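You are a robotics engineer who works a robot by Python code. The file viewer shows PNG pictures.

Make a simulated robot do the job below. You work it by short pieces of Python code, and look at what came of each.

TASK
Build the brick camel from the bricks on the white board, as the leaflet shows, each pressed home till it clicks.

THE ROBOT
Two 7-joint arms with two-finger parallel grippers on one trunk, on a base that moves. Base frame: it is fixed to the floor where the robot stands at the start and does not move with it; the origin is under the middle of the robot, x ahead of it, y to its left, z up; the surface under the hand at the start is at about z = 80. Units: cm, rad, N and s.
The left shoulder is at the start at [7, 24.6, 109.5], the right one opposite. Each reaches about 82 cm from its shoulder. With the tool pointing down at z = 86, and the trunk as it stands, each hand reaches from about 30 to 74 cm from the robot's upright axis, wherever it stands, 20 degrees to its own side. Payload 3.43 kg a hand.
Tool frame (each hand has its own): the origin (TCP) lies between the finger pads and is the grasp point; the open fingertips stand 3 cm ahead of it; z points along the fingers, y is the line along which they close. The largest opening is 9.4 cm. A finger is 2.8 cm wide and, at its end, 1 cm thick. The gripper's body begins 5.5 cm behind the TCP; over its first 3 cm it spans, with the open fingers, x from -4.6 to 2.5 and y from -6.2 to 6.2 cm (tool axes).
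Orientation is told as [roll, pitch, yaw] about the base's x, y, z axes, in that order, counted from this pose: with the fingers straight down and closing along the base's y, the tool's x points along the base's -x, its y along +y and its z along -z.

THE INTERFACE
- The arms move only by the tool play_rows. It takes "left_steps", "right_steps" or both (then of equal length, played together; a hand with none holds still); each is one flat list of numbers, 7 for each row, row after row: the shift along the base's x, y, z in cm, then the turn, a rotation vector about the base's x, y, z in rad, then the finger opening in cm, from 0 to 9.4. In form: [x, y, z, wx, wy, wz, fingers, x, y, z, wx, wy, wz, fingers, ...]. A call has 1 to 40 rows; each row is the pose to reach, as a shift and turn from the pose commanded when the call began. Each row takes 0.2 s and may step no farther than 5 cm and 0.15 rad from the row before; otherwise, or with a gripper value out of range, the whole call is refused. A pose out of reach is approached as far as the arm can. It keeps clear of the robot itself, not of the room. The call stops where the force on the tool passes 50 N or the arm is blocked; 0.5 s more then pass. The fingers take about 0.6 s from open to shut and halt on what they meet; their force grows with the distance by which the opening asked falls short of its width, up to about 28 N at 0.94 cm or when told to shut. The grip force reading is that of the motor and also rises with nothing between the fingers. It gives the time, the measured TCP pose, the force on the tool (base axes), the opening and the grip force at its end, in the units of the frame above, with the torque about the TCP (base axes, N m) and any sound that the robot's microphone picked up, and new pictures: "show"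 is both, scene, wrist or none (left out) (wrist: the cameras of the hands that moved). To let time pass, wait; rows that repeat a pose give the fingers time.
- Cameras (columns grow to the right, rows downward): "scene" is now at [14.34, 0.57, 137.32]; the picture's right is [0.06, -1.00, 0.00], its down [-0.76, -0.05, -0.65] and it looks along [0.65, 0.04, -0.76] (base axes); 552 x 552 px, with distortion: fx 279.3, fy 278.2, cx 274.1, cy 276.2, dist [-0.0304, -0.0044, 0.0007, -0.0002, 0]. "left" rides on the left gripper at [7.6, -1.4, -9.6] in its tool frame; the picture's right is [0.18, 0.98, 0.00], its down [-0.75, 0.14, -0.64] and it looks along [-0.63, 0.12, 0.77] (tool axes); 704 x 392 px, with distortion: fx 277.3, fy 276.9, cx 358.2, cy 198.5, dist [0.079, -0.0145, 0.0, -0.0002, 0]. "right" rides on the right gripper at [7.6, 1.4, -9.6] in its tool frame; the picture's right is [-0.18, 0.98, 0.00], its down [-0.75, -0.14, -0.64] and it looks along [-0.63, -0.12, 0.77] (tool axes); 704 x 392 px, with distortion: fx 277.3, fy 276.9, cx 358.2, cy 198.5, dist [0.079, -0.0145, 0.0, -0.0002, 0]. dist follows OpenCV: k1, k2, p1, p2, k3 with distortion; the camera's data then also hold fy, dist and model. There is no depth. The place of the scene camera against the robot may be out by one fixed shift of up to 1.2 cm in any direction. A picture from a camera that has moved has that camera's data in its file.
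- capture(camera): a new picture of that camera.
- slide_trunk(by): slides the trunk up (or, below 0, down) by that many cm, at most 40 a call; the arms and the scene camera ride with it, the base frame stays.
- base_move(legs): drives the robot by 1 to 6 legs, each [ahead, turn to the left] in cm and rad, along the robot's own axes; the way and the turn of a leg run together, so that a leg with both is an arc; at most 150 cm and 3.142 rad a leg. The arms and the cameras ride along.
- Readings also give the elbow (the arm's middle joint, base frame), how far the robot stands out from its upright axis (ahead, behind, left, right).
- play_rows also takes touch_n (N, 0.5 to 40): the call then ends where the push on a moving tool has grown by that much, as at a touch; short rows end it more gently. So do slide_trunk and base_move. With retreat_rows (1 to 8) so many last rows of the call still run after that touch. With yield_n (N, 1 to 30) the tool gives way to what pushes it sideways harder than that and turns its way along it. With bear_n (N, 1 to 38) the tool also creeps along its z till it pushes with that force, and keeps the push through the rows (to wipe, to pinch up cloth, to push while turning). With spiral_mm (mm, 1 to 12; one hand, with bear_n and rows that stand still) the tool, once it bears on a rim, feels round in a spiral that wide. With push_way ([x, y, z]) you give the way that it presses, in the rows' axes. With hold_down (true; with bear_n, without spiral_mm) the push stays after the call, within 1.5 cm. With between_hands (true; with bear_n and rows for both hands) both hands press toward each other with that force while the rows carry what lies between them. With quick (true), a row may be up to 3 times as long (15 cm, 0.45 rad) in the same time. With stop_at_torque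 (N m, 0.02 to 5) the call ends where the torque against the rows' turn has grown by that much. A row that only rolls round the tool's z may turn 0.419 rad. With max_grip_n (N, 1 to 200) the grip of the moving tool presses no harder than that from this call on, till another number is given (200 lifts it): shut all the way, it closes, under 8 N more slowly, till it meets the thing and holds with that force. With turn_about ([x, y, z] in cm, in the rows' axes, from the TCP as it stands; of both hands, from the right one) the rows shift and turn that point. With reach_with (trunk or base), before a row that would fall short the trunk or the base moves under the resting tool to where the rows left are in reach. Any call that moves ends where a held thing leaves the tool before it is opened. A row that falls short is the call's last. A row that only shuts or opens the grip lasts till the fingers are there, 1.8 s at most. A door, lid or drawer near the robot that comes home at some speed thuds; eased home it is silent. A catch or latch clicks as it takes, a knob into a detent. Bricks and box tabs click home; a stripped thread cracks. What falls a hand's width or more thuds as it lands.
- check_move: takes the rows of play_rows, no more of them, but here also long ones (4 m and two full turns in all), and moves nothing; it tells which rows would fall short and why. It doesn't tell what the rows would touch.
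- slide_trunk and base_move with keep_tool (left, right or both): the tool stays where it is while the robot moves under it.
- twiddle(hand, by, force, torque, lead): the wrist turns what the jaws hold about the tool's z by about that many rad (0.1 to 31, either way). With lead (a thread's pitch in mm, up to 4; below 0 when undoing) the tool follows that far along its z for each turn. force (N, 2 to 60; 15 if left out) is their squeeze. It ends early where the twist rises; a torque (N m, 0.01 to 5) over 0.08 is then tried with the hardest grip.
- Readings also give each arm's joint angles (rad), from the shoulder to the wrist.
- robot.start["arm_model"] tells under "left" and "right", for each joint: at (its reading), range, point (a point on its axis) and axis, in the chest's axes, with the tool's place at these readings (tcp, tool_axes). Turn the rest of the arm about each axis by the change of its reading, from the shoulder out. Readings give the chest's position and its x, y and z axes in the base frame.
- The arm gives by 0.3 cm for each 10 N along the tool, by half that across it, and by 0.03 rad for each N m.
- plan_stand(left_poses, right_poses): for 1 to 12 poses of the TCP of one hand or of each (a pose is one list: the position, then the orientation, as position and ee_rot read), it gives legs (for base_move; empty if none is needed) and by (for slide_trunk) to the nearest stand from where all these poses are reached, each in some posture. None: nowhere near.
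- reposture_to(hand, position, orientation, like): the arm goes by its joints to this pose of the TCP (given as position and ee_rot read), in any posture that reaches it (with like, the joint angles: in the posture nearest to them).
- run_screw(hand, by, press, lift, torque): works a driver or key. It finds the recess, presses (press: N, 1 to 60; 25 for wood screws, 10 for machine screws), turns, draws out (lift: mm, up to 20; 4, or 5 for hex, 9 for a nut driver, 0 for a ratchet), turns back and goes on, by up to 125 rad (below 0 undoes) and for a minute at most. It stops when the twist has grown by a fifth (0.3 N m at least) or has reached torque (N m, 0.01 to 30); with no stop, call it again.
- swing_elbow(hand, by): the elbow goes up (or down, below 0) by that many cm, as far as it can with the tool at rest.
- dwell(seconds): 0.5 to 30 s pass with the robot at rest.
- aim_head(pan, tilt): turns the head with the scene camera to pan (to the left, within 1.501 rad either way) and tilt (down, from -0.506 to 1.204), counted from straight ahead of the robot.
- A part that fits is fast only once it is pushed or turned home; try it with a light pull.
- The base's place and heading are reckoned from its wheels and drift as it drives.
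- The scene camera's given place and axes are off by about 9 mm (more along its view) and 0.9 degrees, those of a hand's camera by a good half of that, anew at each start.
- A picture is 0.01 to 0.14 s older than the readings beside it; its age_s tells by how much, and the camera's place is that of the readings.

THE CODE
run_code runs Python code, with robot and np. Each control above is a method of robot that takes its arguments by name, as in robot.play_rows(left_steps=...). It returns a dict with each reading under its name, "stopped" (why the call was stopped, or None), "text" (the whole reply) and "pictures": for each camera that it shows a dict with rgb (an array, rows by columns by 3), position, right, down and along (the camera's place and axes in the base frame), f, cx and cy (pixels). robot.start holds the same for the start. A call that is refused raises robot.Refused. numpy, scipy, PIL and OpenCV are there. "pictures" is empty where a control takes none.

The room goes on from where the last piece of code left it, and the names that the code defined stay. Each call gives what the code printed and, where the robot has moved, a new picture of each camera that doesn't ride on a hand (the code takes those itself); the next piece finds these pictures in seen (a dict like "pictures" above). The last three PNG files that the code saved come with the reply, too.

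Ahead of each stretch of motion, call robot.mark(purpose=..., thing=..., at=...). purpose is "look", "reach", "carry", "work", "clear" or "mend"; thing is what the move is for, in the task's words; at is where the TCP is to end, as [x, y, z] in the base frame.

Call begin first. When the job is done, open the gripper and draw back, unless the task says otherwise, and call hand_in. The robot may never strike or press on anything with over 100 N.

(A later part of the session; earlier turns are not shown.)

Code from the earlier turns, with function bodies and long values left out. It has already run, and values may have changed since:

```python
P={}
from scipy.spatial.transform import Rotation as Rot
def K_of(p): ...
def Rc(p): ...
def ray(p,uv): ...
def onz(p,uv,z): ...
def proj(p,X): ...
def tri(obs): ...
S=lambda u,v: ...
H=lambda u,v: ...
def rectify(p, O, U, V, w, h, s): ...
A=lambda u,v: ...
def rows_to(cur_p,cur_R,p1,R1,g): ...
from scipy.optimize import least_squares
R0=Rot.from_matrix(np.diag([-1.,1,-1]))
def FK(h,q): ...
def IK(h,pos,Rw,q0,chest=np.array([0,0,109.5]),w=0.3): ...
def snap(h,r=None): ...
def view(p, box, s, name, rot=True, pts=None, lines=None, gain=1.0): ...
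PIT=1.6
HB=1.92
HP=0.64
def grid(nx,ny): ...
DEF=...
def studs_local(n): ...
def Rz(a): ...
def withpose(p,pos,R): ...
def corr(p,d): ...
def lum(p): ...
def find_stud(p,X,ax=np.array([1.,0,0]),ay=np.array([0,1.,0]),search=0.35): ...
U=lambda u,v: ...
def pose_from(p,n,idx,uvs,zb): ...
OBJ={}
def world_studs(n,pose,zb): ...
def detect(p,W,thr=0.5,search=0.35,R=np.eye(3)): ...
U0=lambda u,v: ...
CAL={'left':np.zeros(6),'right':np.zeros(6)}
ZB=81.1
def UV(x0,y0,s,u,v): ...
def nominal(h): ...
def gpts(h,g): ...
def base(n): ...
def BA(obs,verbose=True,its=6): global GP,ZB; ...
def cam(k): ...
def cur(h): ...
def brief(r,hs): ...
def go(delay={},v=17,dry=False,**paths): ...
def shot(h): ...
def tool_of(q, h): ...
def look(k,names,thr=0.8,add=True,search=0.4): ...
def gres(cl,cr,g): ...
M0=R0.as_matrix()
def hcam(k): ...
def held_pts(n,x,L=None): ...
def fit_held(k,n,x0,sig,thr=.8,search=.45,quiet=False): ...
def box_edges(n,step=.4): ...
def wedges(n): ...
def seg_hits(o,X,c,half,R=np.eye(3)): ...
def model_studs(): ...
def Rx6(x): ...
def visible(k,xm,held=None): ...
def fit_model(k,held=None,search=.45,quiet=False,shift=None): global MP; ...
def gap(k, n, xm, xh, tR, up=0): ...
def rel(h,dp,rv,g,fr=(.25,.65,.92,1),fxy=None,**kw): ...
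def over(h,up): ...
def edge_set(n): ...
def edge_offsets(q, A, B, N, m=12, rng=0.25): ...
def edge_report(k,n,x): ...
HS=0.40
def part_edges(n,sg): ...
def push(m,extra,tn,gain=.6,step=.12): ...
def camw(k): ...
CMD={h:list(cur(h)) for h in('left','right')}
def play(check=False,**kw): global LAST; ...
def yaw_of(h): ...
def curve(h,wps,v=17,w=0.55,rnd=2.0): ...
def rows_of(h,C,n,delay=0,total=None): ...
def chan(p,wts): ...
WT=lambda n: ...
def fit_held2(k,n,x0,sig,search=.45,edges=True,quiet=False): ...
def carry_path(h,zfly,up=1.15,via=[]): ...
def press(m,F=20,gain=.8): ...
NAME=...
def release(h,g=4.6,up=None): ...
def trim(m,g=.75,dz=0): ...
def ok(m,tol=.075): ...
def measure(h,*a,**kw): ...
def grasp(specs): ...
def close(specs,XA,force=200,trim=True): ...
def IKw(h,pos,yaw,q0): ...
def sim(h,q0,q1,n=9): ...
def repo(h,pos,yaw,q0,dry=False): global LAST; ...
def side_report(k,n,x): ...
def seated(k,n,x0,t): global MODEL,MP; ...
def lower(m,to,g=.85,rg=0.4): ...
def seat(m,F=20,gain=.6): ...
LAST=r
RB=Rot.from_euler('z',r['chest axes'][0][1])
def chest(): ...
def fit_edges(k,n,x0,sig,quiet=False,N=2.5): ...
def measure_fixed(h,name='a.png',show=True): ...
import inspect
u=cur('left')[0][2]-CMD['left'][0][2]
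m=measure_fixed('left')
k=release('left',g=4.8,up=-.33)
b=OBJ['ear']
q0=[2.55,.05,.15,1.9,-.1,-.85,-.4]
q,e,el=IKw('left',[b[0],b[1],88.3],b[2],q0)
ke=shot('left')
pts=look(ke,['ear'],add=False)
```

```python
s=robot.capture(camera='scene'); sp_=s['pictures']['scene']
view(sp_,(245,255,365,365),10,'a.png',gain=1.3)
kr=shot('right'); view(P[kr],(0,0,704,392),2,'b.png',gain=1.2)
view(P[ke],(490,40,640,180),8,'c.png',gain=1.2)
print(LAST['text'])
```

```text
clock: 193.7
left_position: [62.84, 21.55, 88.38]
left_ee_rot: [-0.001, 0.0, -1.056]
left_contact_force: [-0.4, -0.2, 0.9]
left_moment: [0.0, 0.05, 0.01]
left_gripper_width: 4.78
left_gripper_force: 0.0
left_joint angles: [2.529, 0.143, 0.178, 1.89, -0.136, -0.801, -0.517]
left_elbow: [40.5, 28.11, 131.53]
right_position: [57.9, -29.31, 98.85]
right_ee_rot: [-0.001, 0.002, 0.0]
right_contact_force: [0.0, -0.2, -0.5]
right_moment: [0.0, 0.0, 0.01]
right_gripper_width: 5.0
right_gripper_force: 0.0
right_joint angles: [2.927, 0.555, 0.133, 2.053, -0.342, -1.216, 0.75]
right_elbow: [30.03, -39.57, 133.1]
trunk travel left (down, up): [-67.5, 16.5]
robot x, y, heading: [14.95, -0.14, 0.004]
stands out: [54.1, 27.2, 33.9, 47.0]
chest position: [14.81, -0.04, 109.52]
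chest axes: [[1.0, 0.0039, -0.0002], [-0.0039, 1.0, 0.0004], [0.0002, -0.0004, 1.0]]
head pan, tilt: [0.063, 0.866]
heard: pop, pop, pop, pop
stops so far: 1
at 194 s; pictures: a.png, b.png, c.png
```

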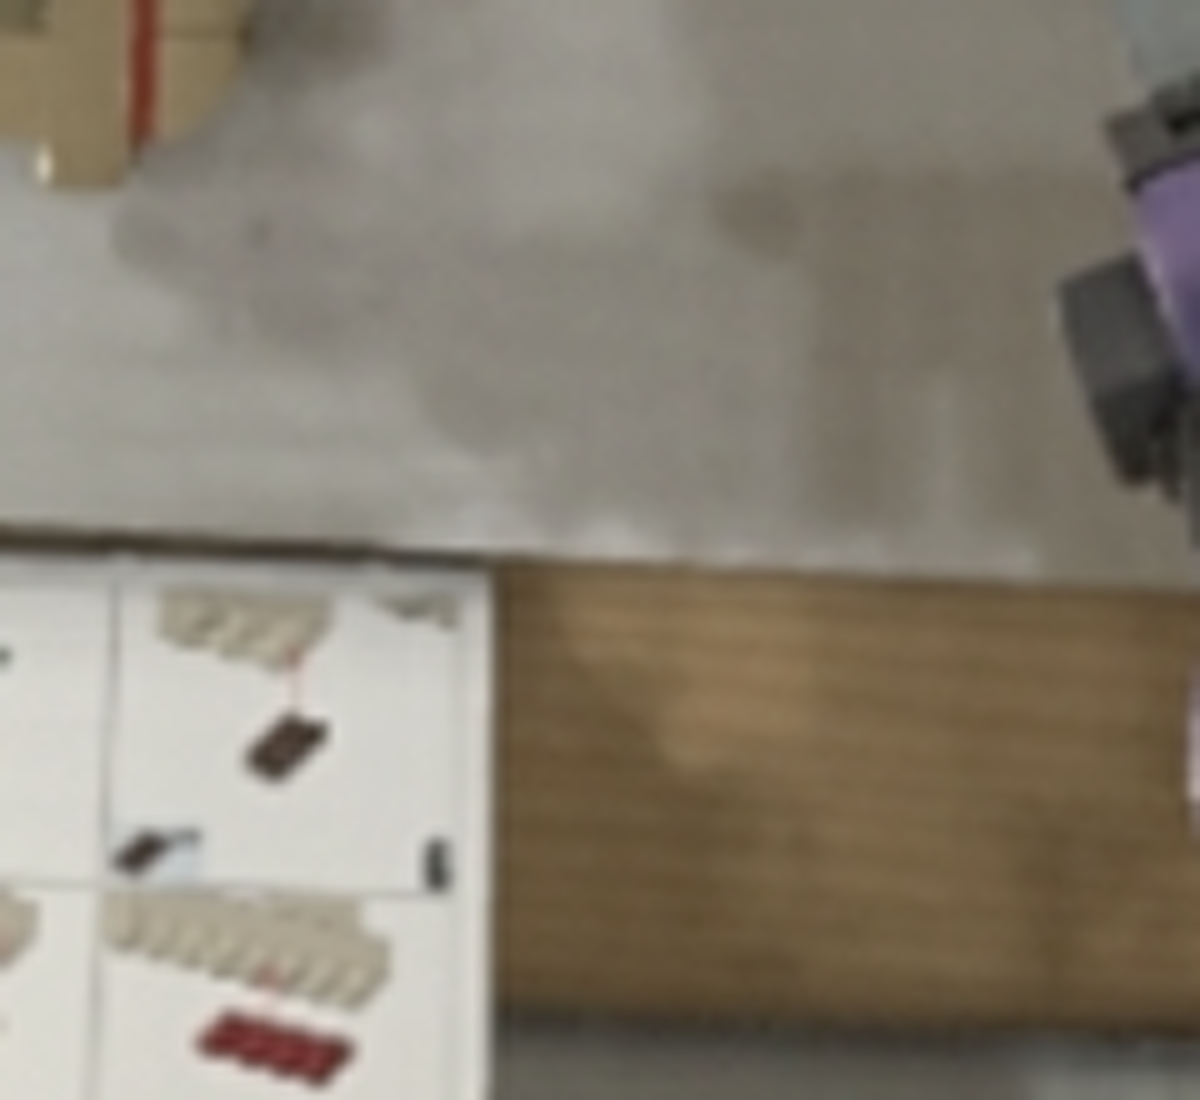

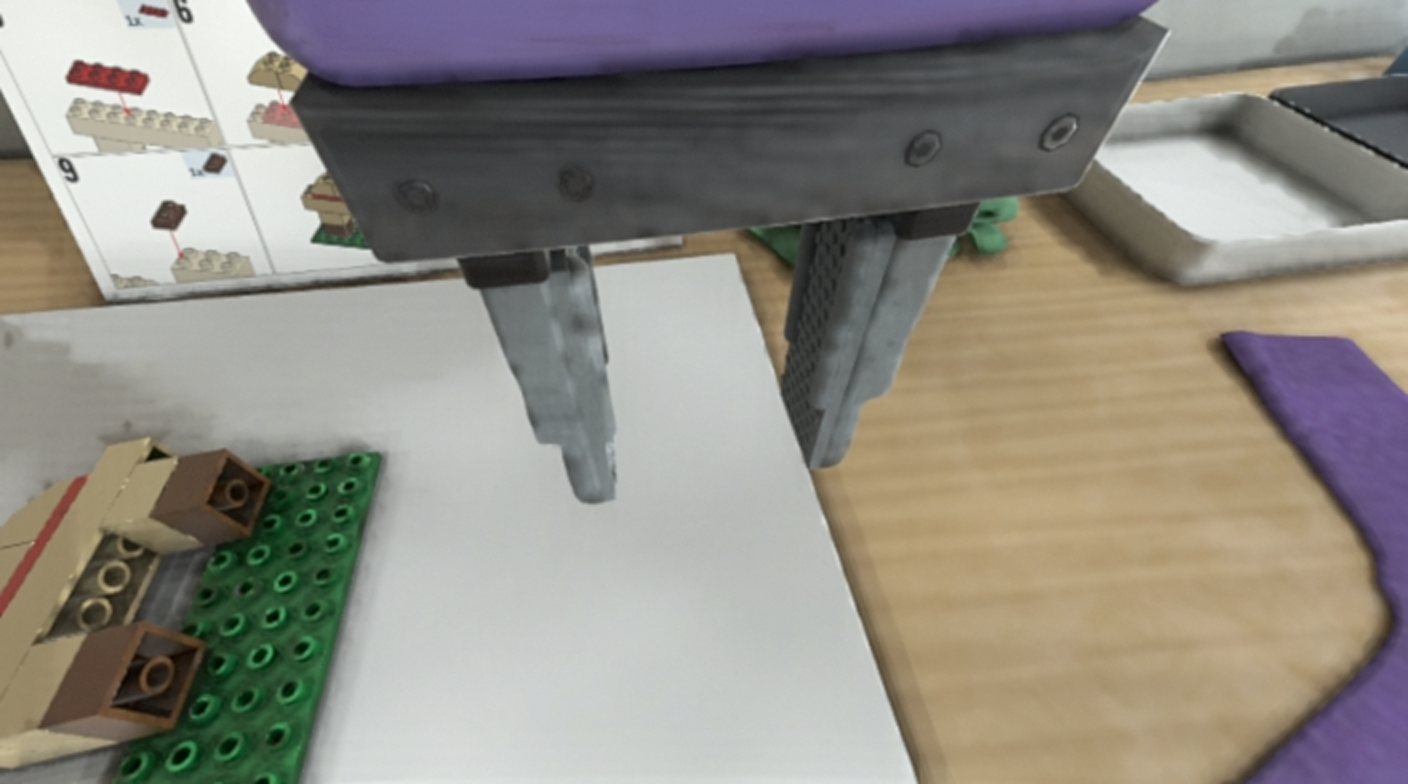

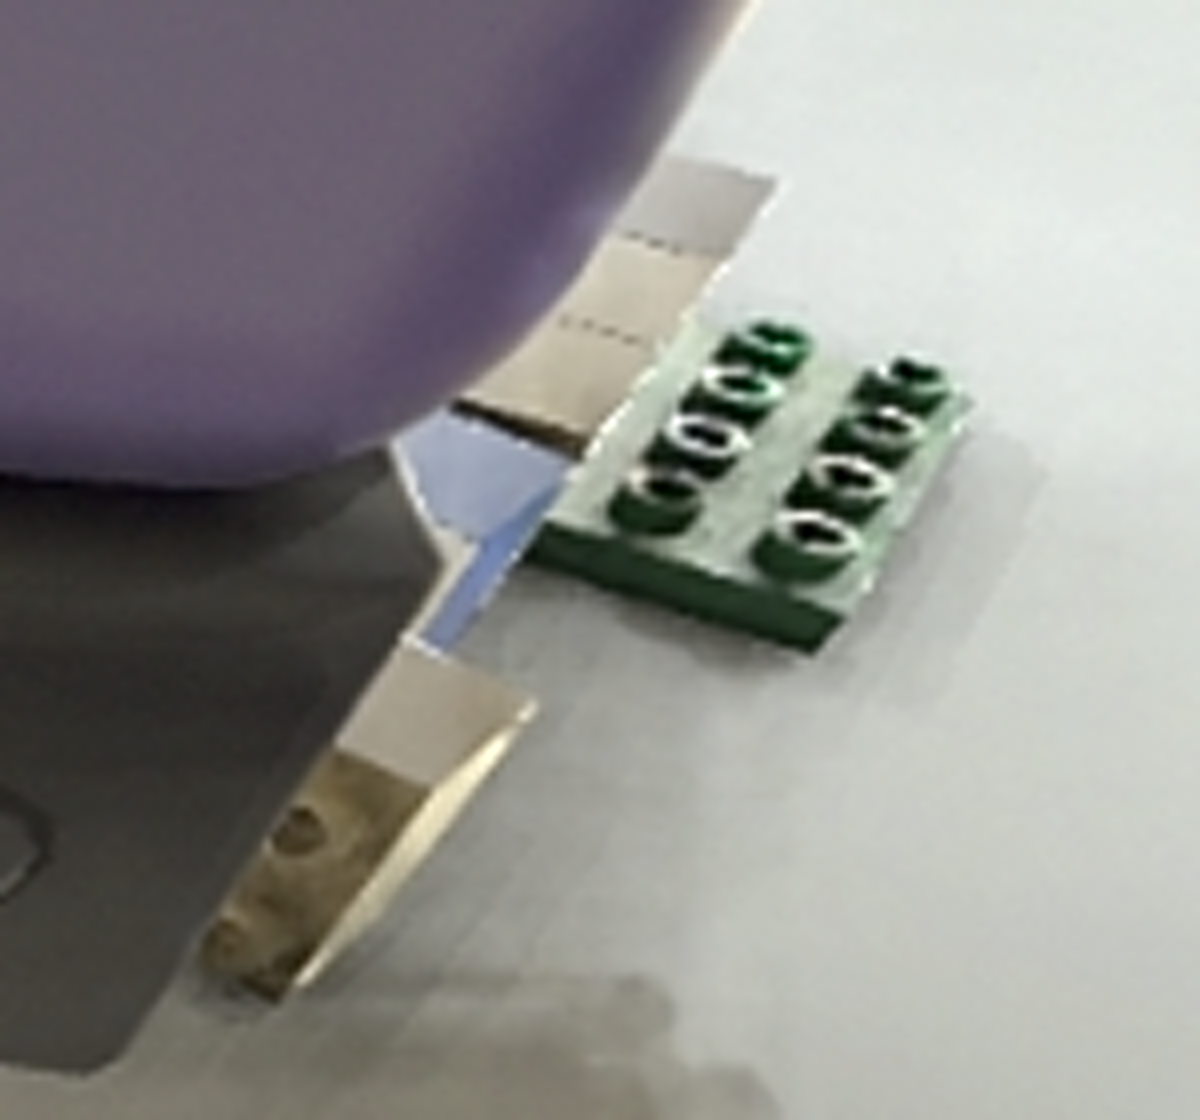

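```python
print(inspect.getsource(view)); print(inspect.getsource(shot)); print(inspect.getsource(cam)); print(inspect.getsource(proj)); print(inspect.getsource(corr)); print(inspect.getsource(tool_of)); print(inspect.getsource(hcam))
from PIL import Image
ims=[robot.capture(camera='scene')['pictures']['scene']['rgb'].astype(float) for i in range(8)]
av=np.mean(ims,0)
def crop(a,box,s,name,gain=1.3):
    im=Image.fromarray(np.clip(a*gain,0,255).astype(np.uint8)).crop(box); im=im.resize((im.width*s,im.height*s),Image.BICUBIC); im.save(name)
crop(av,(250,265,355,360),12,'a.png',1.5)
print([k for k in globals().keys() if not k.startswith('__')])
```

```text
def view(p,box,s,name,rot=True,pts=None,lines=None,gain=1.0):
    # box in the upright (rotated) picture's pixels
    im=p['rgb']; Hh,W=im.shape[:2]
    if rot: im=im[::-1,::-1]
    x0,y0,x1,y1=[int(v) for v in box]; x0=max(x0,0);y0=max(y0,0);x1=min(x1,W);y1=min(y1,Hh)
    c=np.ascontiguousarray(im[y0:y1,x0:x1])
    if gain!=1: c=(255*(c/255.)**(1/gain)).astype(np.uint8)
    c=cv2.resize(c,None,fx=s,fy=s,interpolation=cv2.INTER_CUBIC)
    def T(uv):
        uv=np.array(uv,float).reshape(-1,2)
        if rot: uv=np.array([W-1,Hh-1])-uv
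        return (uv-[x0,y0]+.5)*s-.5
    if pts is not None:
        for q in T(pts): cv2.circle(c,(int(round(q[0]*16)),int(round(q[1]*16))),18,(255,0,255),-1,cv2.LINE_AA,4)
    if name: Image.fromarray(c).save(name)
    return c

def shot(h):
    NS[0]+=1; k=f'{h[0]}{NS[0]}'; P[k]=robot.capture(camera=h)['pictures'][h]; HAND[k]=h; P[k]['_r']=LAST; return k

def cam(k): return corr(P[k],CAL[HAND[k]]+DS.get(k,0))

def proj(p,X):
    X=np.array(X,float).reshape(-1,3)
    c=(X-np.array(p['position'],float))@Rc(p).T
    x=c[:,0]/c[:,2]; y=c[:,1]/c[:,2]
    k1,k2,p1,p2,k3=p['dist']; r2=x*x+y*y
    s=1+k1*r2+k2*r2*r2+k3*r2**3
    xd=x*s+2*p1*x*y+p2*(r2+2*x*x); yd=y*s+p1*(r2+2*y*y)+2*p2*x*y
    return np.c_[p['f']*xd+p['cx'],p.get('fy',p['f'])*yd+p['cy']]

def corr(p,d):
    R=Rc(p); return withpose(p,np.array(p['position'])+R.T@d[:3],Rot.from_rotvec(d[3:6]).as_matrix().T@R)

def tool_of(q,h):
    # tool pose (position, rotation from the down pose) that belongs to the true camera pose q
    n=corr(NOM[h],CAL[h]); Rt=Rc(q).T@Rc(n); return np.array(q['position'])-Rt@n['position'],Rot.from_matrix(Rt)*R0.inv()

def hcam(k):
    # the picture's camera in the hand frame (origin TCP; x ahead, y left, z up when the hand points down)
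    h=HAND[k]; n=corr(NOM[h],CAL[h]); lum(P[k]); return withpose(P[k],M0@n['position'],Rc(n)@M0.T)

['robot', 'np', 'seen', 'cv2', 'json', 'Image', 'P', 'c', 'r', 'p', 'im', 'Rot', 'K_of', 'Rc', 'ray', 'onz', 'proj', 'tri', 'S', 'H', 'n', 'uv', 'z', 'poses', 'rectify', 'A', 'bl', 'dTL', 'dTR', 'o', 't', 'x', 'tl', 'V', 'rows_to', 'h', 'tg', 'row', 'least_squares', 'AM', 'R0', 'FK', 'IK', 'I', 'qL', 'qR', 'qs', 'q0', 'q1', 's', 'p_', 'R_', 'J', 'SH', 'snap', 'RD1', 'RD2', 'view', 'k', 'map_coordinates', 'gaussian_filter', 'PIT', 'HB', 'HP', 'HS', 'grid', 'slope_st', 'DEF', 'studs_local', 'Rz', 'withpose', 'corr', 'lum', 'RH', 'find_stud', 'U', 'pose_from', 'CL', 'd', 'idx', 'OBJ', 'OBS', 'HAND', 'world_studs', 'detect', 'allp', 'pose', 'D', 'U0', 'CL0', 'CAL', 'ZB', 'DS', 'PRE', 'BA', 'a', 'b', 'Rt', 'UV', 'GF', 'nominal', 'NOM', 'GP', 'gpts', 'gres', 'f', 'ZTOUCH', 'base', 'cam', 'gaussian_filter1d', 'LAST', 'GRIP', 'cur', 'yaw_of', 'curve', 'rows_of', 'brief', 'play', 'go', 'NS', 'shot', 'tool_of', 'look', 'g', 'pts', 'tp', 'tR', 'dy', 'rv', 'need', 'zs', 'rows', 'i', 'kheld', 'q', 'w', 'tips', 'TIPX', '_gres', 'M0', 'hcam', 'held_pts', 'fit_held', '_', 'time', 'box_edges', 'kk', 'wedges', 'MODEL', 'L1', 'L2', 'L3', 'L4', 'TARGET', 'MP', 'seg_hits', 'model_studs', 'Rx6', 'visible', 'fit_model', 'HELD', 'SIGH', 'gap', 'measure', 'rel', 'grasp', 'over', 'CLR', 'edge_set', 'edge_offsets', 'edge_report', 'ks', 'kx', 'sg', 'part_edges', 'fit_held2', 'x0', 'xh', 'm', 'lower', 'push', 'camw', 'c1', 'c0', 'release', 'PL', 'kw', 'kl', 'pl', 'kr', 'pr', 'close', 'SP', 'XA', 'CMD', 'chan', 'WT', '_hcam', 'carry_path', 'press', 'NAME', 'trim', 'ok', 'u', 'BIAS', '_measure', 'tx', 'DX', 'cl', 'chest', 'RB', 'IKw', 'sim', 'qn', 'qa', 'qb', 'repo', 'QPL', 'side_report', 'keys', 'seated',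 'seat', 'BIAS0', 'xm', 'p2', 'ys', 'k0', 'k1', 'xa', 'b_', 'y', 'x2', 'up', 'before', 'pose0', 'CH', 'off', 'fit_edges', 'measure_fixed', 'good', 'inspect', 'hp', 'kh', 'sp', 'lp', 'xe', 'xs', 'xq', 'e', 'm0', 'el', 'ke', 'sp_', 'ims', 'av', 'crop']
at 194 s; pictures: a.png
```

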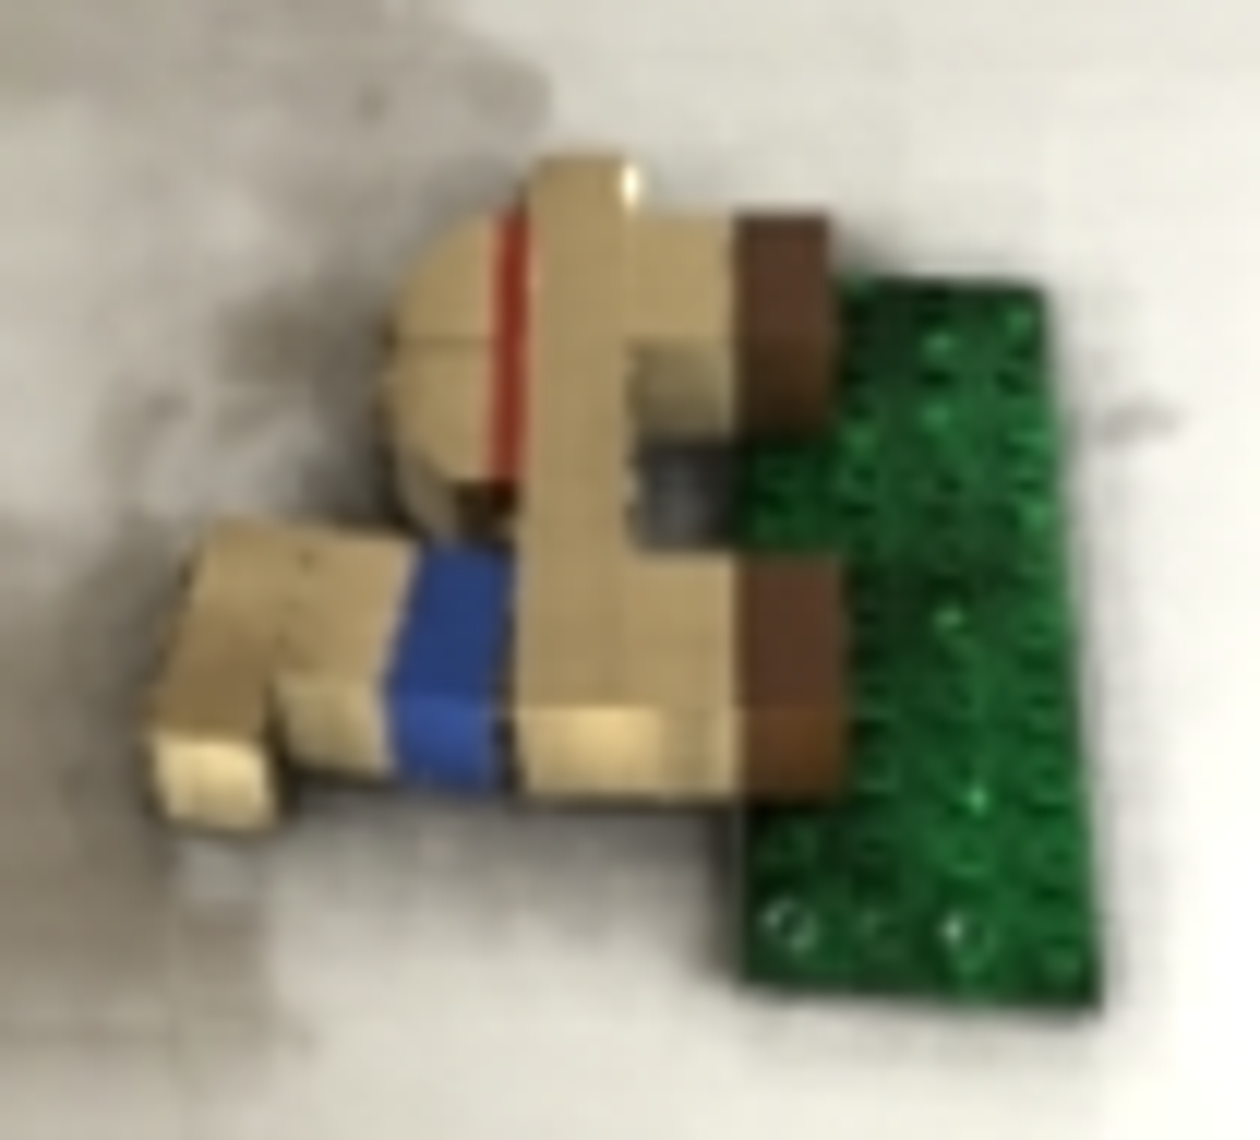

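```python
qa=np.array([2.358,-0.159,0.967,1.396,-0.183,-1.419,1.48]); qb=np.array([2.523,0.143,0.179,1.879,-0.136,-0.808,-0.515])
for s_ in np.linspace(0,.35,8):
    p_,R_,J=FK('left',qa+(qb-qa)*s_); p_=RB.apply(p_)+chest(); R_=RB.as_matrix()@R_
    print(round(s_,2),p_.round(1),[ (p_+R_@[0,sg*2.9,3.2]).round(1) for sg in(-1,1)])
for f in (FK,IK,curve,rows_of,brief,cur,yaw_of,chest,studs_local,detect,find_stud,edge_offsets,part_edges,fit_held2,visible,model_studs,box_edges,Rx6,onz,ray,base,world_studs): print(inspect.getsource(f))
print(DEF,PIT,HB,HP,HS,R0,M0,CAL)
```

```text
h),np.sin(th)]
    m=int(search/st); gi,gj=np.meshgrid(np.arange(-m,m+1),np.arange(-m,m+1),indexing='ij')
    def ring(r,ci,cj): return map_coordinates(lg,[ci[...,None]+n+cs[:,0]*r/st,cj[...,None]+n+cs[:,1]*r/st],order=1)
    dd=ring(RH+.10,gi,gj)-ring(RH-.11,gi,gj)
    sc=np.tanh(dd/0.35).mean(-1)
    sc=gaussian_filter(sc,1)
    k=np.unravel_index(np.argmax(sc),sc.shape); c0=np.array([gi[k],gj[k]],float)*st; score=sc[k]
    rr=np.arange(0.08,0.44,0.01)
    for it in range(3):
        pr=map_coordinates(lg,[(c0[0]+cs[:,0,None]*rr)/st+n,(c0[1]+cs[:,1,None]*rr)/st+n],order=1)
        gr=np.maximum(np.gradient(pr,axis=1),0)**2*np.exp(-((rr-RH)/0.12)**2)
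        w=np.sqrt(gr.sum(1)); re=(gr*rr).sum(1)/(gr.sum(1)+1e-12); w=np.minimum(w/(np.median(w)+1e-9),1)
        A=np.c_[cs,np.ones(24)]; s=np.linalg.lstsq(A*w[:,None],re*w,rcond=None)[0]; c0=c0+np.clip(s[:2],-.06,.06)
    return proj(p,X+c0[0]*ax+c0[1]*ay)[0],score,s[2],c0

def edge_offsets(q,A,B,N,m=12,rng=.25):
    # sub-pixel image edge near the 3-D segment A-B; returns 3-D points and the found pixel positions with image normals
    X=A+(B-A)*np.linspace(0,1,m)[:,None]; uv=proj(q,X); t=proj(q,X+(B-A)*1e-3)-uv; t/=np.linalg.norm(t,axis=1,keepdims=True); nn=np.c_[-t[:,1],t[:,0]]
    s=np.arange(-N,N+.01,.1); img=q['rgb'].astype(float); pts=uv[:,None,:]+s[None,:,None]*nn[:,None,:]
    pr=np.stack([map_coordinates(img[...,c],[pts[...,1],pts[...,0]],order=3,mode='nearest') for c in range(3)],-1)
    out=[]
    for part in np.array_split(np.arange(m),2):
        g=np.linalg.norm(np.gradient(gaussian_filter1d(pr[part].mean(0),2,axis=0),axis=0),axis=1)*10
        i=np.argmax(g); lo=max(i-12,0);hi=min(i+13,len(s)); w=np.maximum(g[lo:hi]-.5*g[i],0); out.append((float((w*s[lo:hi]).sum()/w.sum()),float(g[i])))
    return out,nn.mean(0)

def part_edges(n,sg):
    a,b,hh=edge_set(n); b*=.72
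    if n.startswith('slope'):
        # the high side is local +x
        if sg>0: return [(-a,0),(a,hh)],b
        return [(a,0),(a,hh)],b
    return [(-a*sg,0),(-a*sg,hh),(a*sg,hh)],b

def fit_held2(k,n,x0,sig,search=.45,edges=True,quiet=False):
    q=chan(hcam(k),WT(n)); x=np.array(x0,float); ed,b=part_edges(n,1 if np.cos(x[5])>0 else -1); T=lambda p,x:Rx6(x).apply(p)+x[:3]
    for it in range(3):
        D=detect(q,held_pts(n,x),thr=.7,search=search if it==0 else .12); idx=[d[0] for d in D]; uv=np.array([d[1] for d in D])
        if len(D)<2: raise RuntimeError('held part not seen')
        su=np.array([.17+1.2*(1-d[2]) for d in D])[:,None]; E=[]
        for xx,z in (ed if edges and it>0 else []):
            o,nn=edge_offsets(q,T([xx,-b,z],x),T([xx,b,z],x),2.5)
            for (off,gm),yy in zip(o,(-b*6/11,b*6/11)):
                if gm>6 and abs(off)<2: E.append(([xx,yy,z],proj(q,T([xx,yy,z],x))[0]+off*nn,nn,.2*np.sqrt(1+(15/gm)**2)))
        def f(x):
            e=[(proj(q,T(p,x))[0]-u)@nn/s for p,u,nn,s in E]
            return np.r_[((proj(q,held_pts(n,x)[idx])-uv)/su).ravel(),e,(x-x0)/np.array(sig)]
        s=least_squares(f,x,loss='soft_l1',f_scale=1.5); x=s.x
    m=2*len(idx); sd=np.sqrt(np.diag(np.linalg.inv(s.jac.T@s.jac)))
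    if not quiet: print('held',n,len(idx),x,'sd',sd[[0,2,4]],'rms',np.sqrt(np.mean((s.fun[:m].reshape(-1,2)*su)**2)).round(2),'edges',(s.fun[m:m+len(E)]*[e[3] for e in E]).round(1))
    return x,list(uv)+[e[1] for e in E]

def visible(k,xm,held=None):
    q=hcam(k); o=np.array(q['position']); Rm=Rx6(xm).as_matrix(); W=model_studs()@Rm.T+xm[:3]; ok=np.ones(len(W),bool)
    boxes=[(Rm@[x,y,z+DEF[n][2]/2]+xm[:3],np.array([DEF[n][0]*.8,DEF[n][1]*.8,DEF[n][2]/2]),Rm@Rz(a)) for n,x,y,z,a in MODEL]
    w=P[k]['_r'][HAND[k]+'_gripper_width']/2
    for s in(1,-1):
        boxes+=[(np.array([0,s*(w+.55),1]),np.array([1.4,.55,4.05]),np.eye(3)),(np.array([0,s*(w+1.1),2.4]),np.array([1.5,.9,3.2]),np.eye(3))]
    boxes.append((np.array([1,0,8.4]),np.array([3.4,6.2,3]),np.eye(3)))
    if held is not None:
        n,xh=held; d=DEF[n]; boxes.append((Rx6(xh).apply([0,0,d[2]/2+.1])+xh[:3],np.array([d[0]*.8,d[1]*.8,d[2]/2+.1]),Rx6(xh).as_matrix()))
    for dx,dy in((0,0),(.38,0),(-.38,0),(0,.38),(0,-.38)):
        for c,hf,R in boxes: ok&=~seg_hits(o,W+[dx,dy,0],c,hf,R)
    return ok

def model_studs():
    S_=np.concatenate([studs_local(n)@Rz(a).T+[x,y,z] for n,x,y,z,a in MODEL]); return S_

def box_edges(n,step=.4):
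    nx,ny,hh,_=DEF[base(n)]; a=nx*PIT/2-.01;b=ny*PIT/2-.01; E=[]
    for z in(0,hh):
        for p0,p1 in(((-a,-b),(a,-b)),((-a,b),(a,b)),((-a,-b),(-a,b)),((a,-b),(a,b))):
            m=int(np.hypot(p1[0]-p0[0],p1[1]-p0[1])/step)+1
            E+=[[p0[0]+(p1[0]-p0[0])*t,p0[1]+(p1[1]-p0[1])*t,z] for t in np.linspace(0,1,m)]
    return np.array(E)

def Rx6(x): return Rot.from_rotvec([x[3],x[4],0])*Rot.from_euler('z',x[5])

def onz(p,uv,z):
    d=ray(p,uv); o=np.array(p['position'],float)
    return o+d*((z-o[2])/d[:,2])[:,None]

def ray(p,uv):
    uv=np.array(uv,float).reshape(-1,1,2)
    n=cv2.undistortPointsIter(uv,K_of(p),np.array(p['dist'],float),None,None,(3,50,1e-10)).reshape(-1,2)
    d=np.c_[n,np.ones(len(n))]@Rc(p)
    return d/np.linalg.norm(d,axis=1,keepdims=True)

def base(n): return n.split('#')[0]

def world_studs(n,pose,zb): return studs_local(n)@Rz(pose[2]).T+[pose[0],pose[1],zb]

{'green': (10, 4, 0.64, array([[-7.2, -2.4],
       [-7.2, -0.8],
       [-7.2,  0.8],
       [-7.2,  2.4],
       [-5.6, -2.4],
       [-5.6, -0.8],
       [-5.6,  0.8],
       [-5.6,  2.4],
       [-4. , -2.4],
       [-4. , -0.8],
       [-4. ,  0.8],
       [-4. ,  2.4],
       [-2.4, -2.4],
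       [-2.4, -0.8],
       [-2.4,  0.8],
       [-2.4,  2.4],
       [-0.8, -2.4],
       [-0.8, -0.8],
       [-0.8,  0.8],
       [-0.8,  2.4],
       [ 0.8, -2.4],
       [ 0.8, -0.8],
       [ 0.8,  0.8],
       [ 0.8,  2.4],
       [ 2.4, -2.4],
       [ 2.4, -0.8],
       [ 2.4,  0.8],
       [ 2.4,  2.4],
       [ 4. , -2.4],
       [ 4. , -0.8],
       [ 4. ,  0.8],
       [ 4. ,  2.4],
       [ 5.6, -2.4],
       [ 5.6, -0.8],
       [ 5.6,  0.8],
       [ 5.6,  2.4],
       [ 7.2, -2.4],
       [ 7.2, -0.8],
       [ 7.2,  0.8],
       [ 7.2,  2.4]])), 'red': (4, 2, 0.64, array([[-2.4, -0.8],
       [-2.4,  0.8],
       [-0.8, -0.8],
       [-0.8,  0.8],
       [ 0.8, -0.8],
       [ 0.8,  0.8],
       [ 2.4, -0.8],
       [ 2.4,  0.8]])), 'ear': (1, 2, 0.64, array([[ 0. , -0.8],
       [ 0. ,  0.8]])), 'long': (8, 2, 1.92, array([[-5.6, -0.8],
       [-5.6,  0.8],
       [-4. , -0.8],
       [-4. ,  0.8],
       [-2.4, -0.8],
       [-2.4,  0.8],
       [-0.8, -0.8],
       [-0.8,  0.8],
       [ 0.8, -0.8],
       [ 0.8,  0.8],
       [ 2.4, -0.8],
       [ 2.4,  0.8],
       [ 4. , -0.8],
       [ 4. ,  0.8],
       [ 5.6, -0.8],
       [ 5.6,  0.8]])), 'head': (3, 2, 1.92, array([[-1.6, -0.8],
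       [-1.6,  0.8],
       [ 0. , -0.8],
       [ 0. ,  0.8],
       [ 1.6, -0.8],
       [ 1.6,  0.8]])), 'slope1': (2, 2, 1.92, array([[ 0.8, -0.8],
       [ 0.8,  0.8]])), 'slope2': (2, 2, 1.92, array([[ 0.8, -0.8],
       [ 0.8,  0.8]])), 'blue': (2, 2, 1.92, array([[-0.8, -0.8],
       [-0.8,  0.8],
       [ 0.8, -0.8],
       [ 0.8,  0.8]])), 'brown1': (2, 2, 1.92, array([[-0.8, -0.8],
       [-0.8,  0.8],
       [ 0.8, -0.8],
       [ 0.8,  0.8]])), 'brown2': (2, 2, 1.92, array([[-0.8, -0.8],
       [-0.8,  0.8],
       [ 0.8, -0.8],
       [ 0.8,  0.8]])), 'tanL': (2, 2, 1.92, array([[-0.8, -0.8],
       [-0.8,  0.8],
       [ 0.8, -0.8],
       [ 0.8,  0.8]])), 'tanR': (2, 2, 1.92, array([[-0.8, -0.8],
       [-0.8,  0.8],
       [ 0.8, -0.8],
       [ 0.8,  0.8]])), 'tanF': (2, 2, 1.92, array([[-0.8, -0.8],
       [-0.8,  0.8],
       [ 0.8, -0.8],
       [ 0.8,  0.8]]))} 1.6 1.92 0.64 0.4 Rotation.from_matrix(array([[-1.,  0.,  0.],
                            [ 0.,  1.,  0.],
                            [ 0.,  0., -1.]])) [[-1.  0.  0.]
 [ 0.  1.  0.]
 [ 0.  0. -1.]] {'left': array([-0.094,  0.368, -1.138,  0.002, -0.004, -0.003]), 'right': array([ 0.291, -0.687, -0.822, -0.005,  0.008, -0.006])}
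at 194 s; pictures: none, as the robot has not moved
```

```python
for s_ in np.linspace(0,.35,8):
    p_,R_,J=FK('left',qa+(qb-qa)*s_); p_=RB.apply(p_)+chest(); R_=RB.as_matrix()@R_
    print(round(s_,2),p_.round(1),[ (p_+R_@[0,sg*2.9,3.2]).round(1) for sg in(-1,1)])
```

```text
0.0 [ 58.6 -10.   99.4] [array([ 58.6, -12.9,  96.2]), array([58.7, -7.1, 96.2])]
0.05 [59.3 -8.6 98.8] [array([ 59.1, -11.5,  95.5]), array([59.5, -5.7, 95.6])]
0.1 [60.  -7.2 98.1] [array([ 59.6, -10.1,  94.9]), array([60.4, -4.3, 94.9])]
0.15 [60.6 -5.8 97.4] [array([60.1, -8.6, 94.2]), array([61.2, -2.9, 94.3])]
0.2 [61.2 -4.3 96.8] [array([60.5, -7.1, 93.6]), array([61.9, -1.4, 93.6])]
0.25 [61.8 -2.8 96.2] [array([60.9, -5.5, 92.9]), array([62.6,  0. , 93. ])]
0.3 [62.3 -1.3 95.6] [array([61.3, -3.9, 92.3]), array([63.3,  1.5, 92.4])]
0.35 [62.7  0.3 95. ] [array([61.6, -2.3, 91.7]), array([63.9,  3. , 91.8])]
at 194 s; pictures: none, as the robot has not moved
```

```python
avr=np.mean([robot.capture(camera='right')['pictures']['right']['rgb'].astype(float) for i in range(4)],0)[::-1,::-1]
crop(avr,(0,205,200,392),7,'a.png',1.25)
avl=np.mean([robot.capture(camera='left')['pictures']['left']['rgb'].astype(float) for i in range(4)],0)[::-1,::-1]
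crop(avl,(505,50,625,175),10,'b.png',1.1)
```

```text
at 194 s; pictures: a.png, b.png
```

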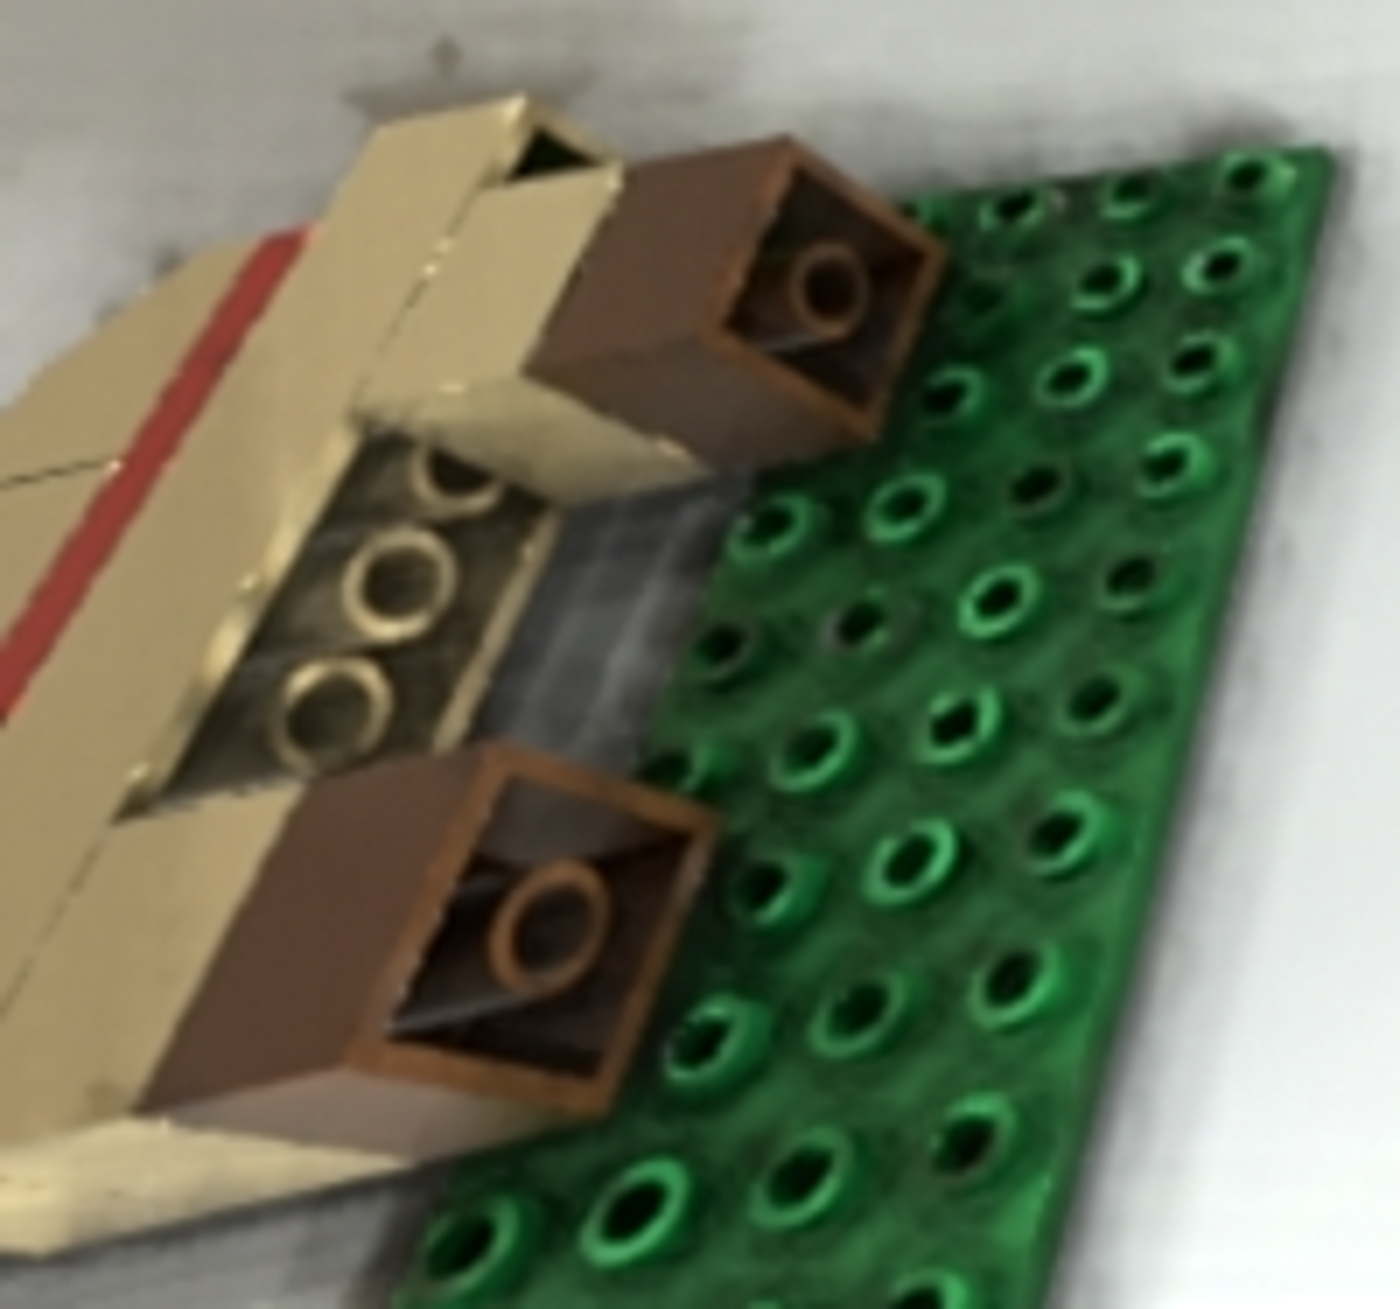

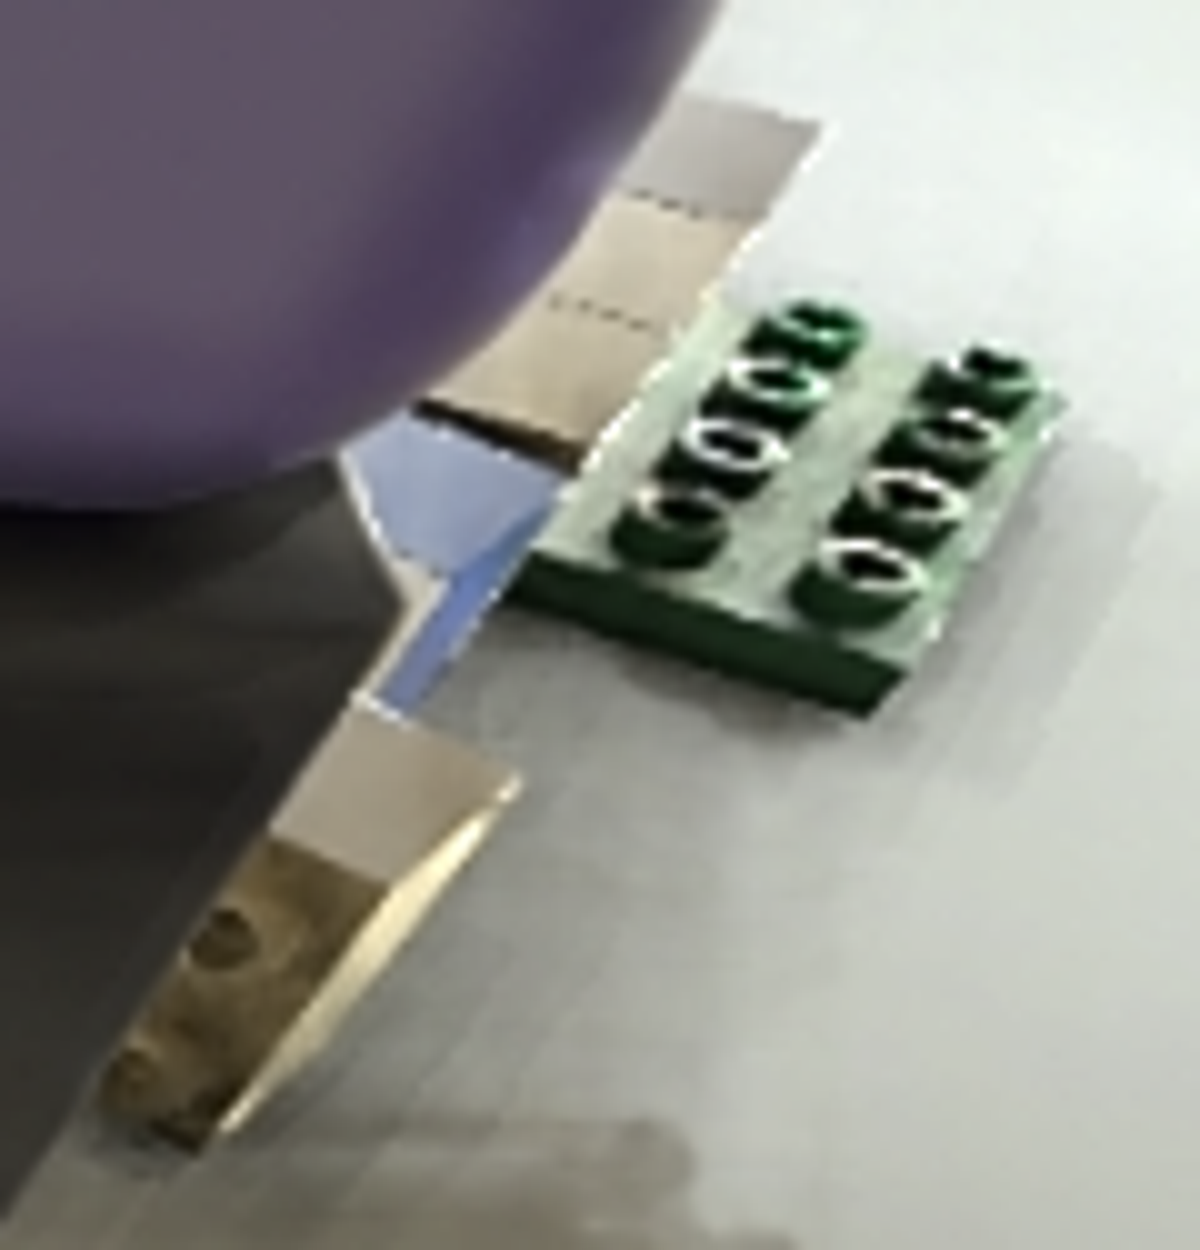

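```python
def unrot(pts,off,s,W=704,H=392):
    u=(np.array(pts,float)+.5)/s-.5+off; return np.array([W-1,H-1])-u
def T6(x,p): return Rot.from_rotvec(x[3:6]).apply(p)+x[:3]
a_=1.59
PA=np.array([[6.39,-a_,.64],[3.21,-a_,.64],[6.39,a_,.64],[3.21,a_,.64],[3.21,-a_,2.56],[-1.61,-a_,.64],[-4.79,-a_,.64],[-1.61,a_,.64],[-4.79,a_,.64],[-4.79,-a_,2.56],[7.99,-a_,4.48],[7.99,-a_,6.4]])
UA=unrot([[790,137],[700,340],[948,248],[877,438],[527,375],[495,742],[343,1068],[720,818],[605,1118],[135,1112],[522,95],[378,128]],[0,205],7)
qr=cam(kr)
s=least_squares(lambda x:(proj(qr,T6(x,PA))-UA).ravel(),[62,-9,84,-1.7,0,0]); XAw=s.x; RA=Rot.from_rotvec(XAw[3:])
print('A',XAw,RA.as_euler('xyz'),np.sqrt(np.mean(s.fun**2)))
print(T6(XAw,[[3.2,1.6,8.96],[1.6,1.6,7.04],[8,1.6,6.4],[-4.8,1.6,6.4],[-4.8,1.6,.64],[6.4,1.6,.64]]))
OBJ['green#4']=np.array([62.14,-9.8,-.015]); pts=look(kr,['green#4'],add=False); print(OBJ['green#4'])
# scene camera: align on A and plate corners
def unsc(pts): return (np.array(pts,float)+.5)/12-.5+[250,265]
g4=OBJ['green#4']; GC=np.array([[8,-3.2,.64],[-8,-3.2,.64],[-8,3.2,.64]])@Rz(g4[2]).T+[g4[0],g4[1],ZB]
PS=np.r_[T6(XAw,[[6.4,-1.6,.64],[6.4,-1.6,2.56],[8,-1.6,6.4],[-4.8,-1.6,2.56],[-4.8,-1.6,6.4],[-4.8,-1.6,.64],[-1.6,-1.6,.64]]),GC]
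US=unsc([[830,214],[736,214],[537,156],[740,708],[518,705],[847,710],[843,557],[1046,290],[1102,995],[742,982]])
s=least_squares(lambda d:np.r_[(proj(corr(sp_,d),PS)-US).ravel()/.4,d/[1,1,1,.015,.015,.015]],np.zeros(6)); DSC=s.x; print(DSC,(s.fun[:-6]*.4).round(1))
qs_=corr(sp_,DSC)
# B frame: origin at blue's bottom centre, snout to -x
PB=np.array([[1.6,-1.6,0],[1.6,-1.6,1.92],[-1.6,-1.6,1.92],[-1.6,-1.6,0],[1.6,-1.6,5.76],[-3.2,-1.6,5.76],[-3.2,-1.6,3.84],[-1.6,-1.6,3.84]])
UB=unsc([[514,560],[422,545],[383,688],[490,705],[215,520],[143,730],[262,745],[282,678]])
def fB(x):
    Rb=Rot.from_euler('z',x[2])*Rot.from_euler('x',-np.pi/2+x[4]); return Rb,np.array([x[0],x[1],ZB+1.6+x[3]])
def rB(x):
    Rb,ob=fB(x); return np.r_[(proj(qs_,Rb.apply(PB)+ob)-UB).ravel(),x[3]*1,x[4]*5]
s=least_squares(rB,[58,-2,.2,0,0]); print('B',s.x,s.fun.round(1)); RBn,OBn=fB(s.x)
pl_=RBn.apply([[-3.2,-1.6,5.76],[-3.2,-1.6,3.84],[-3.2,1.6,5.76],[-1.6,-1.6,0],[-1.6,-1.6,1.92]])+OBn
view(P[ke],(505,50,625,175),10,'b.png',pts=proj(cam(ke),np.r_[pl_,T6(XAw,[[-4.8,-1.6,.64],[-4.8,-1.6,2.56],[-4.8,-1.6,6.4]])]))
```

```text
A [62.248 -8.731 84.078 -1.664  0.008 -0.005] [-1.664  0.001 -0.008] 0.7285142547388287
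[[65.516  0.016 81.649]
 [63.901 -1.883 81.829]
 [70.296 -2.572 81.88 ]
 [57.496 -2.467 81.898]
 [57.45  -8.202 82.432]
 [68.649 -8.294 82.416]]
green#4 31 [62.023 -9.784 -0.015] rms 0.18
[62.023 -9.784 -0.015]
[-0.103  1.526 -1.184 -0.012  0.011 -0.008] [-0.1  0.2 -0.4  0.2  0.1 -0.2 -0.3  0.1  0.1 -0.  -0.   0.2 -0.2  0.2  0.3 -0.3  0.3  0.5  0.2 -0.8]
B [59.226 -1.99  -0.153  0.013 -0.076] [ 0.4 -0.  -0.5 -0.1 -0.1  0.2 -0.2  0.2  0.1 -0.5  0.9  0.2 -0.3  0.4 -0.3 -0.4  0.  -0.4]
at 194 s; pictures: b.png
```

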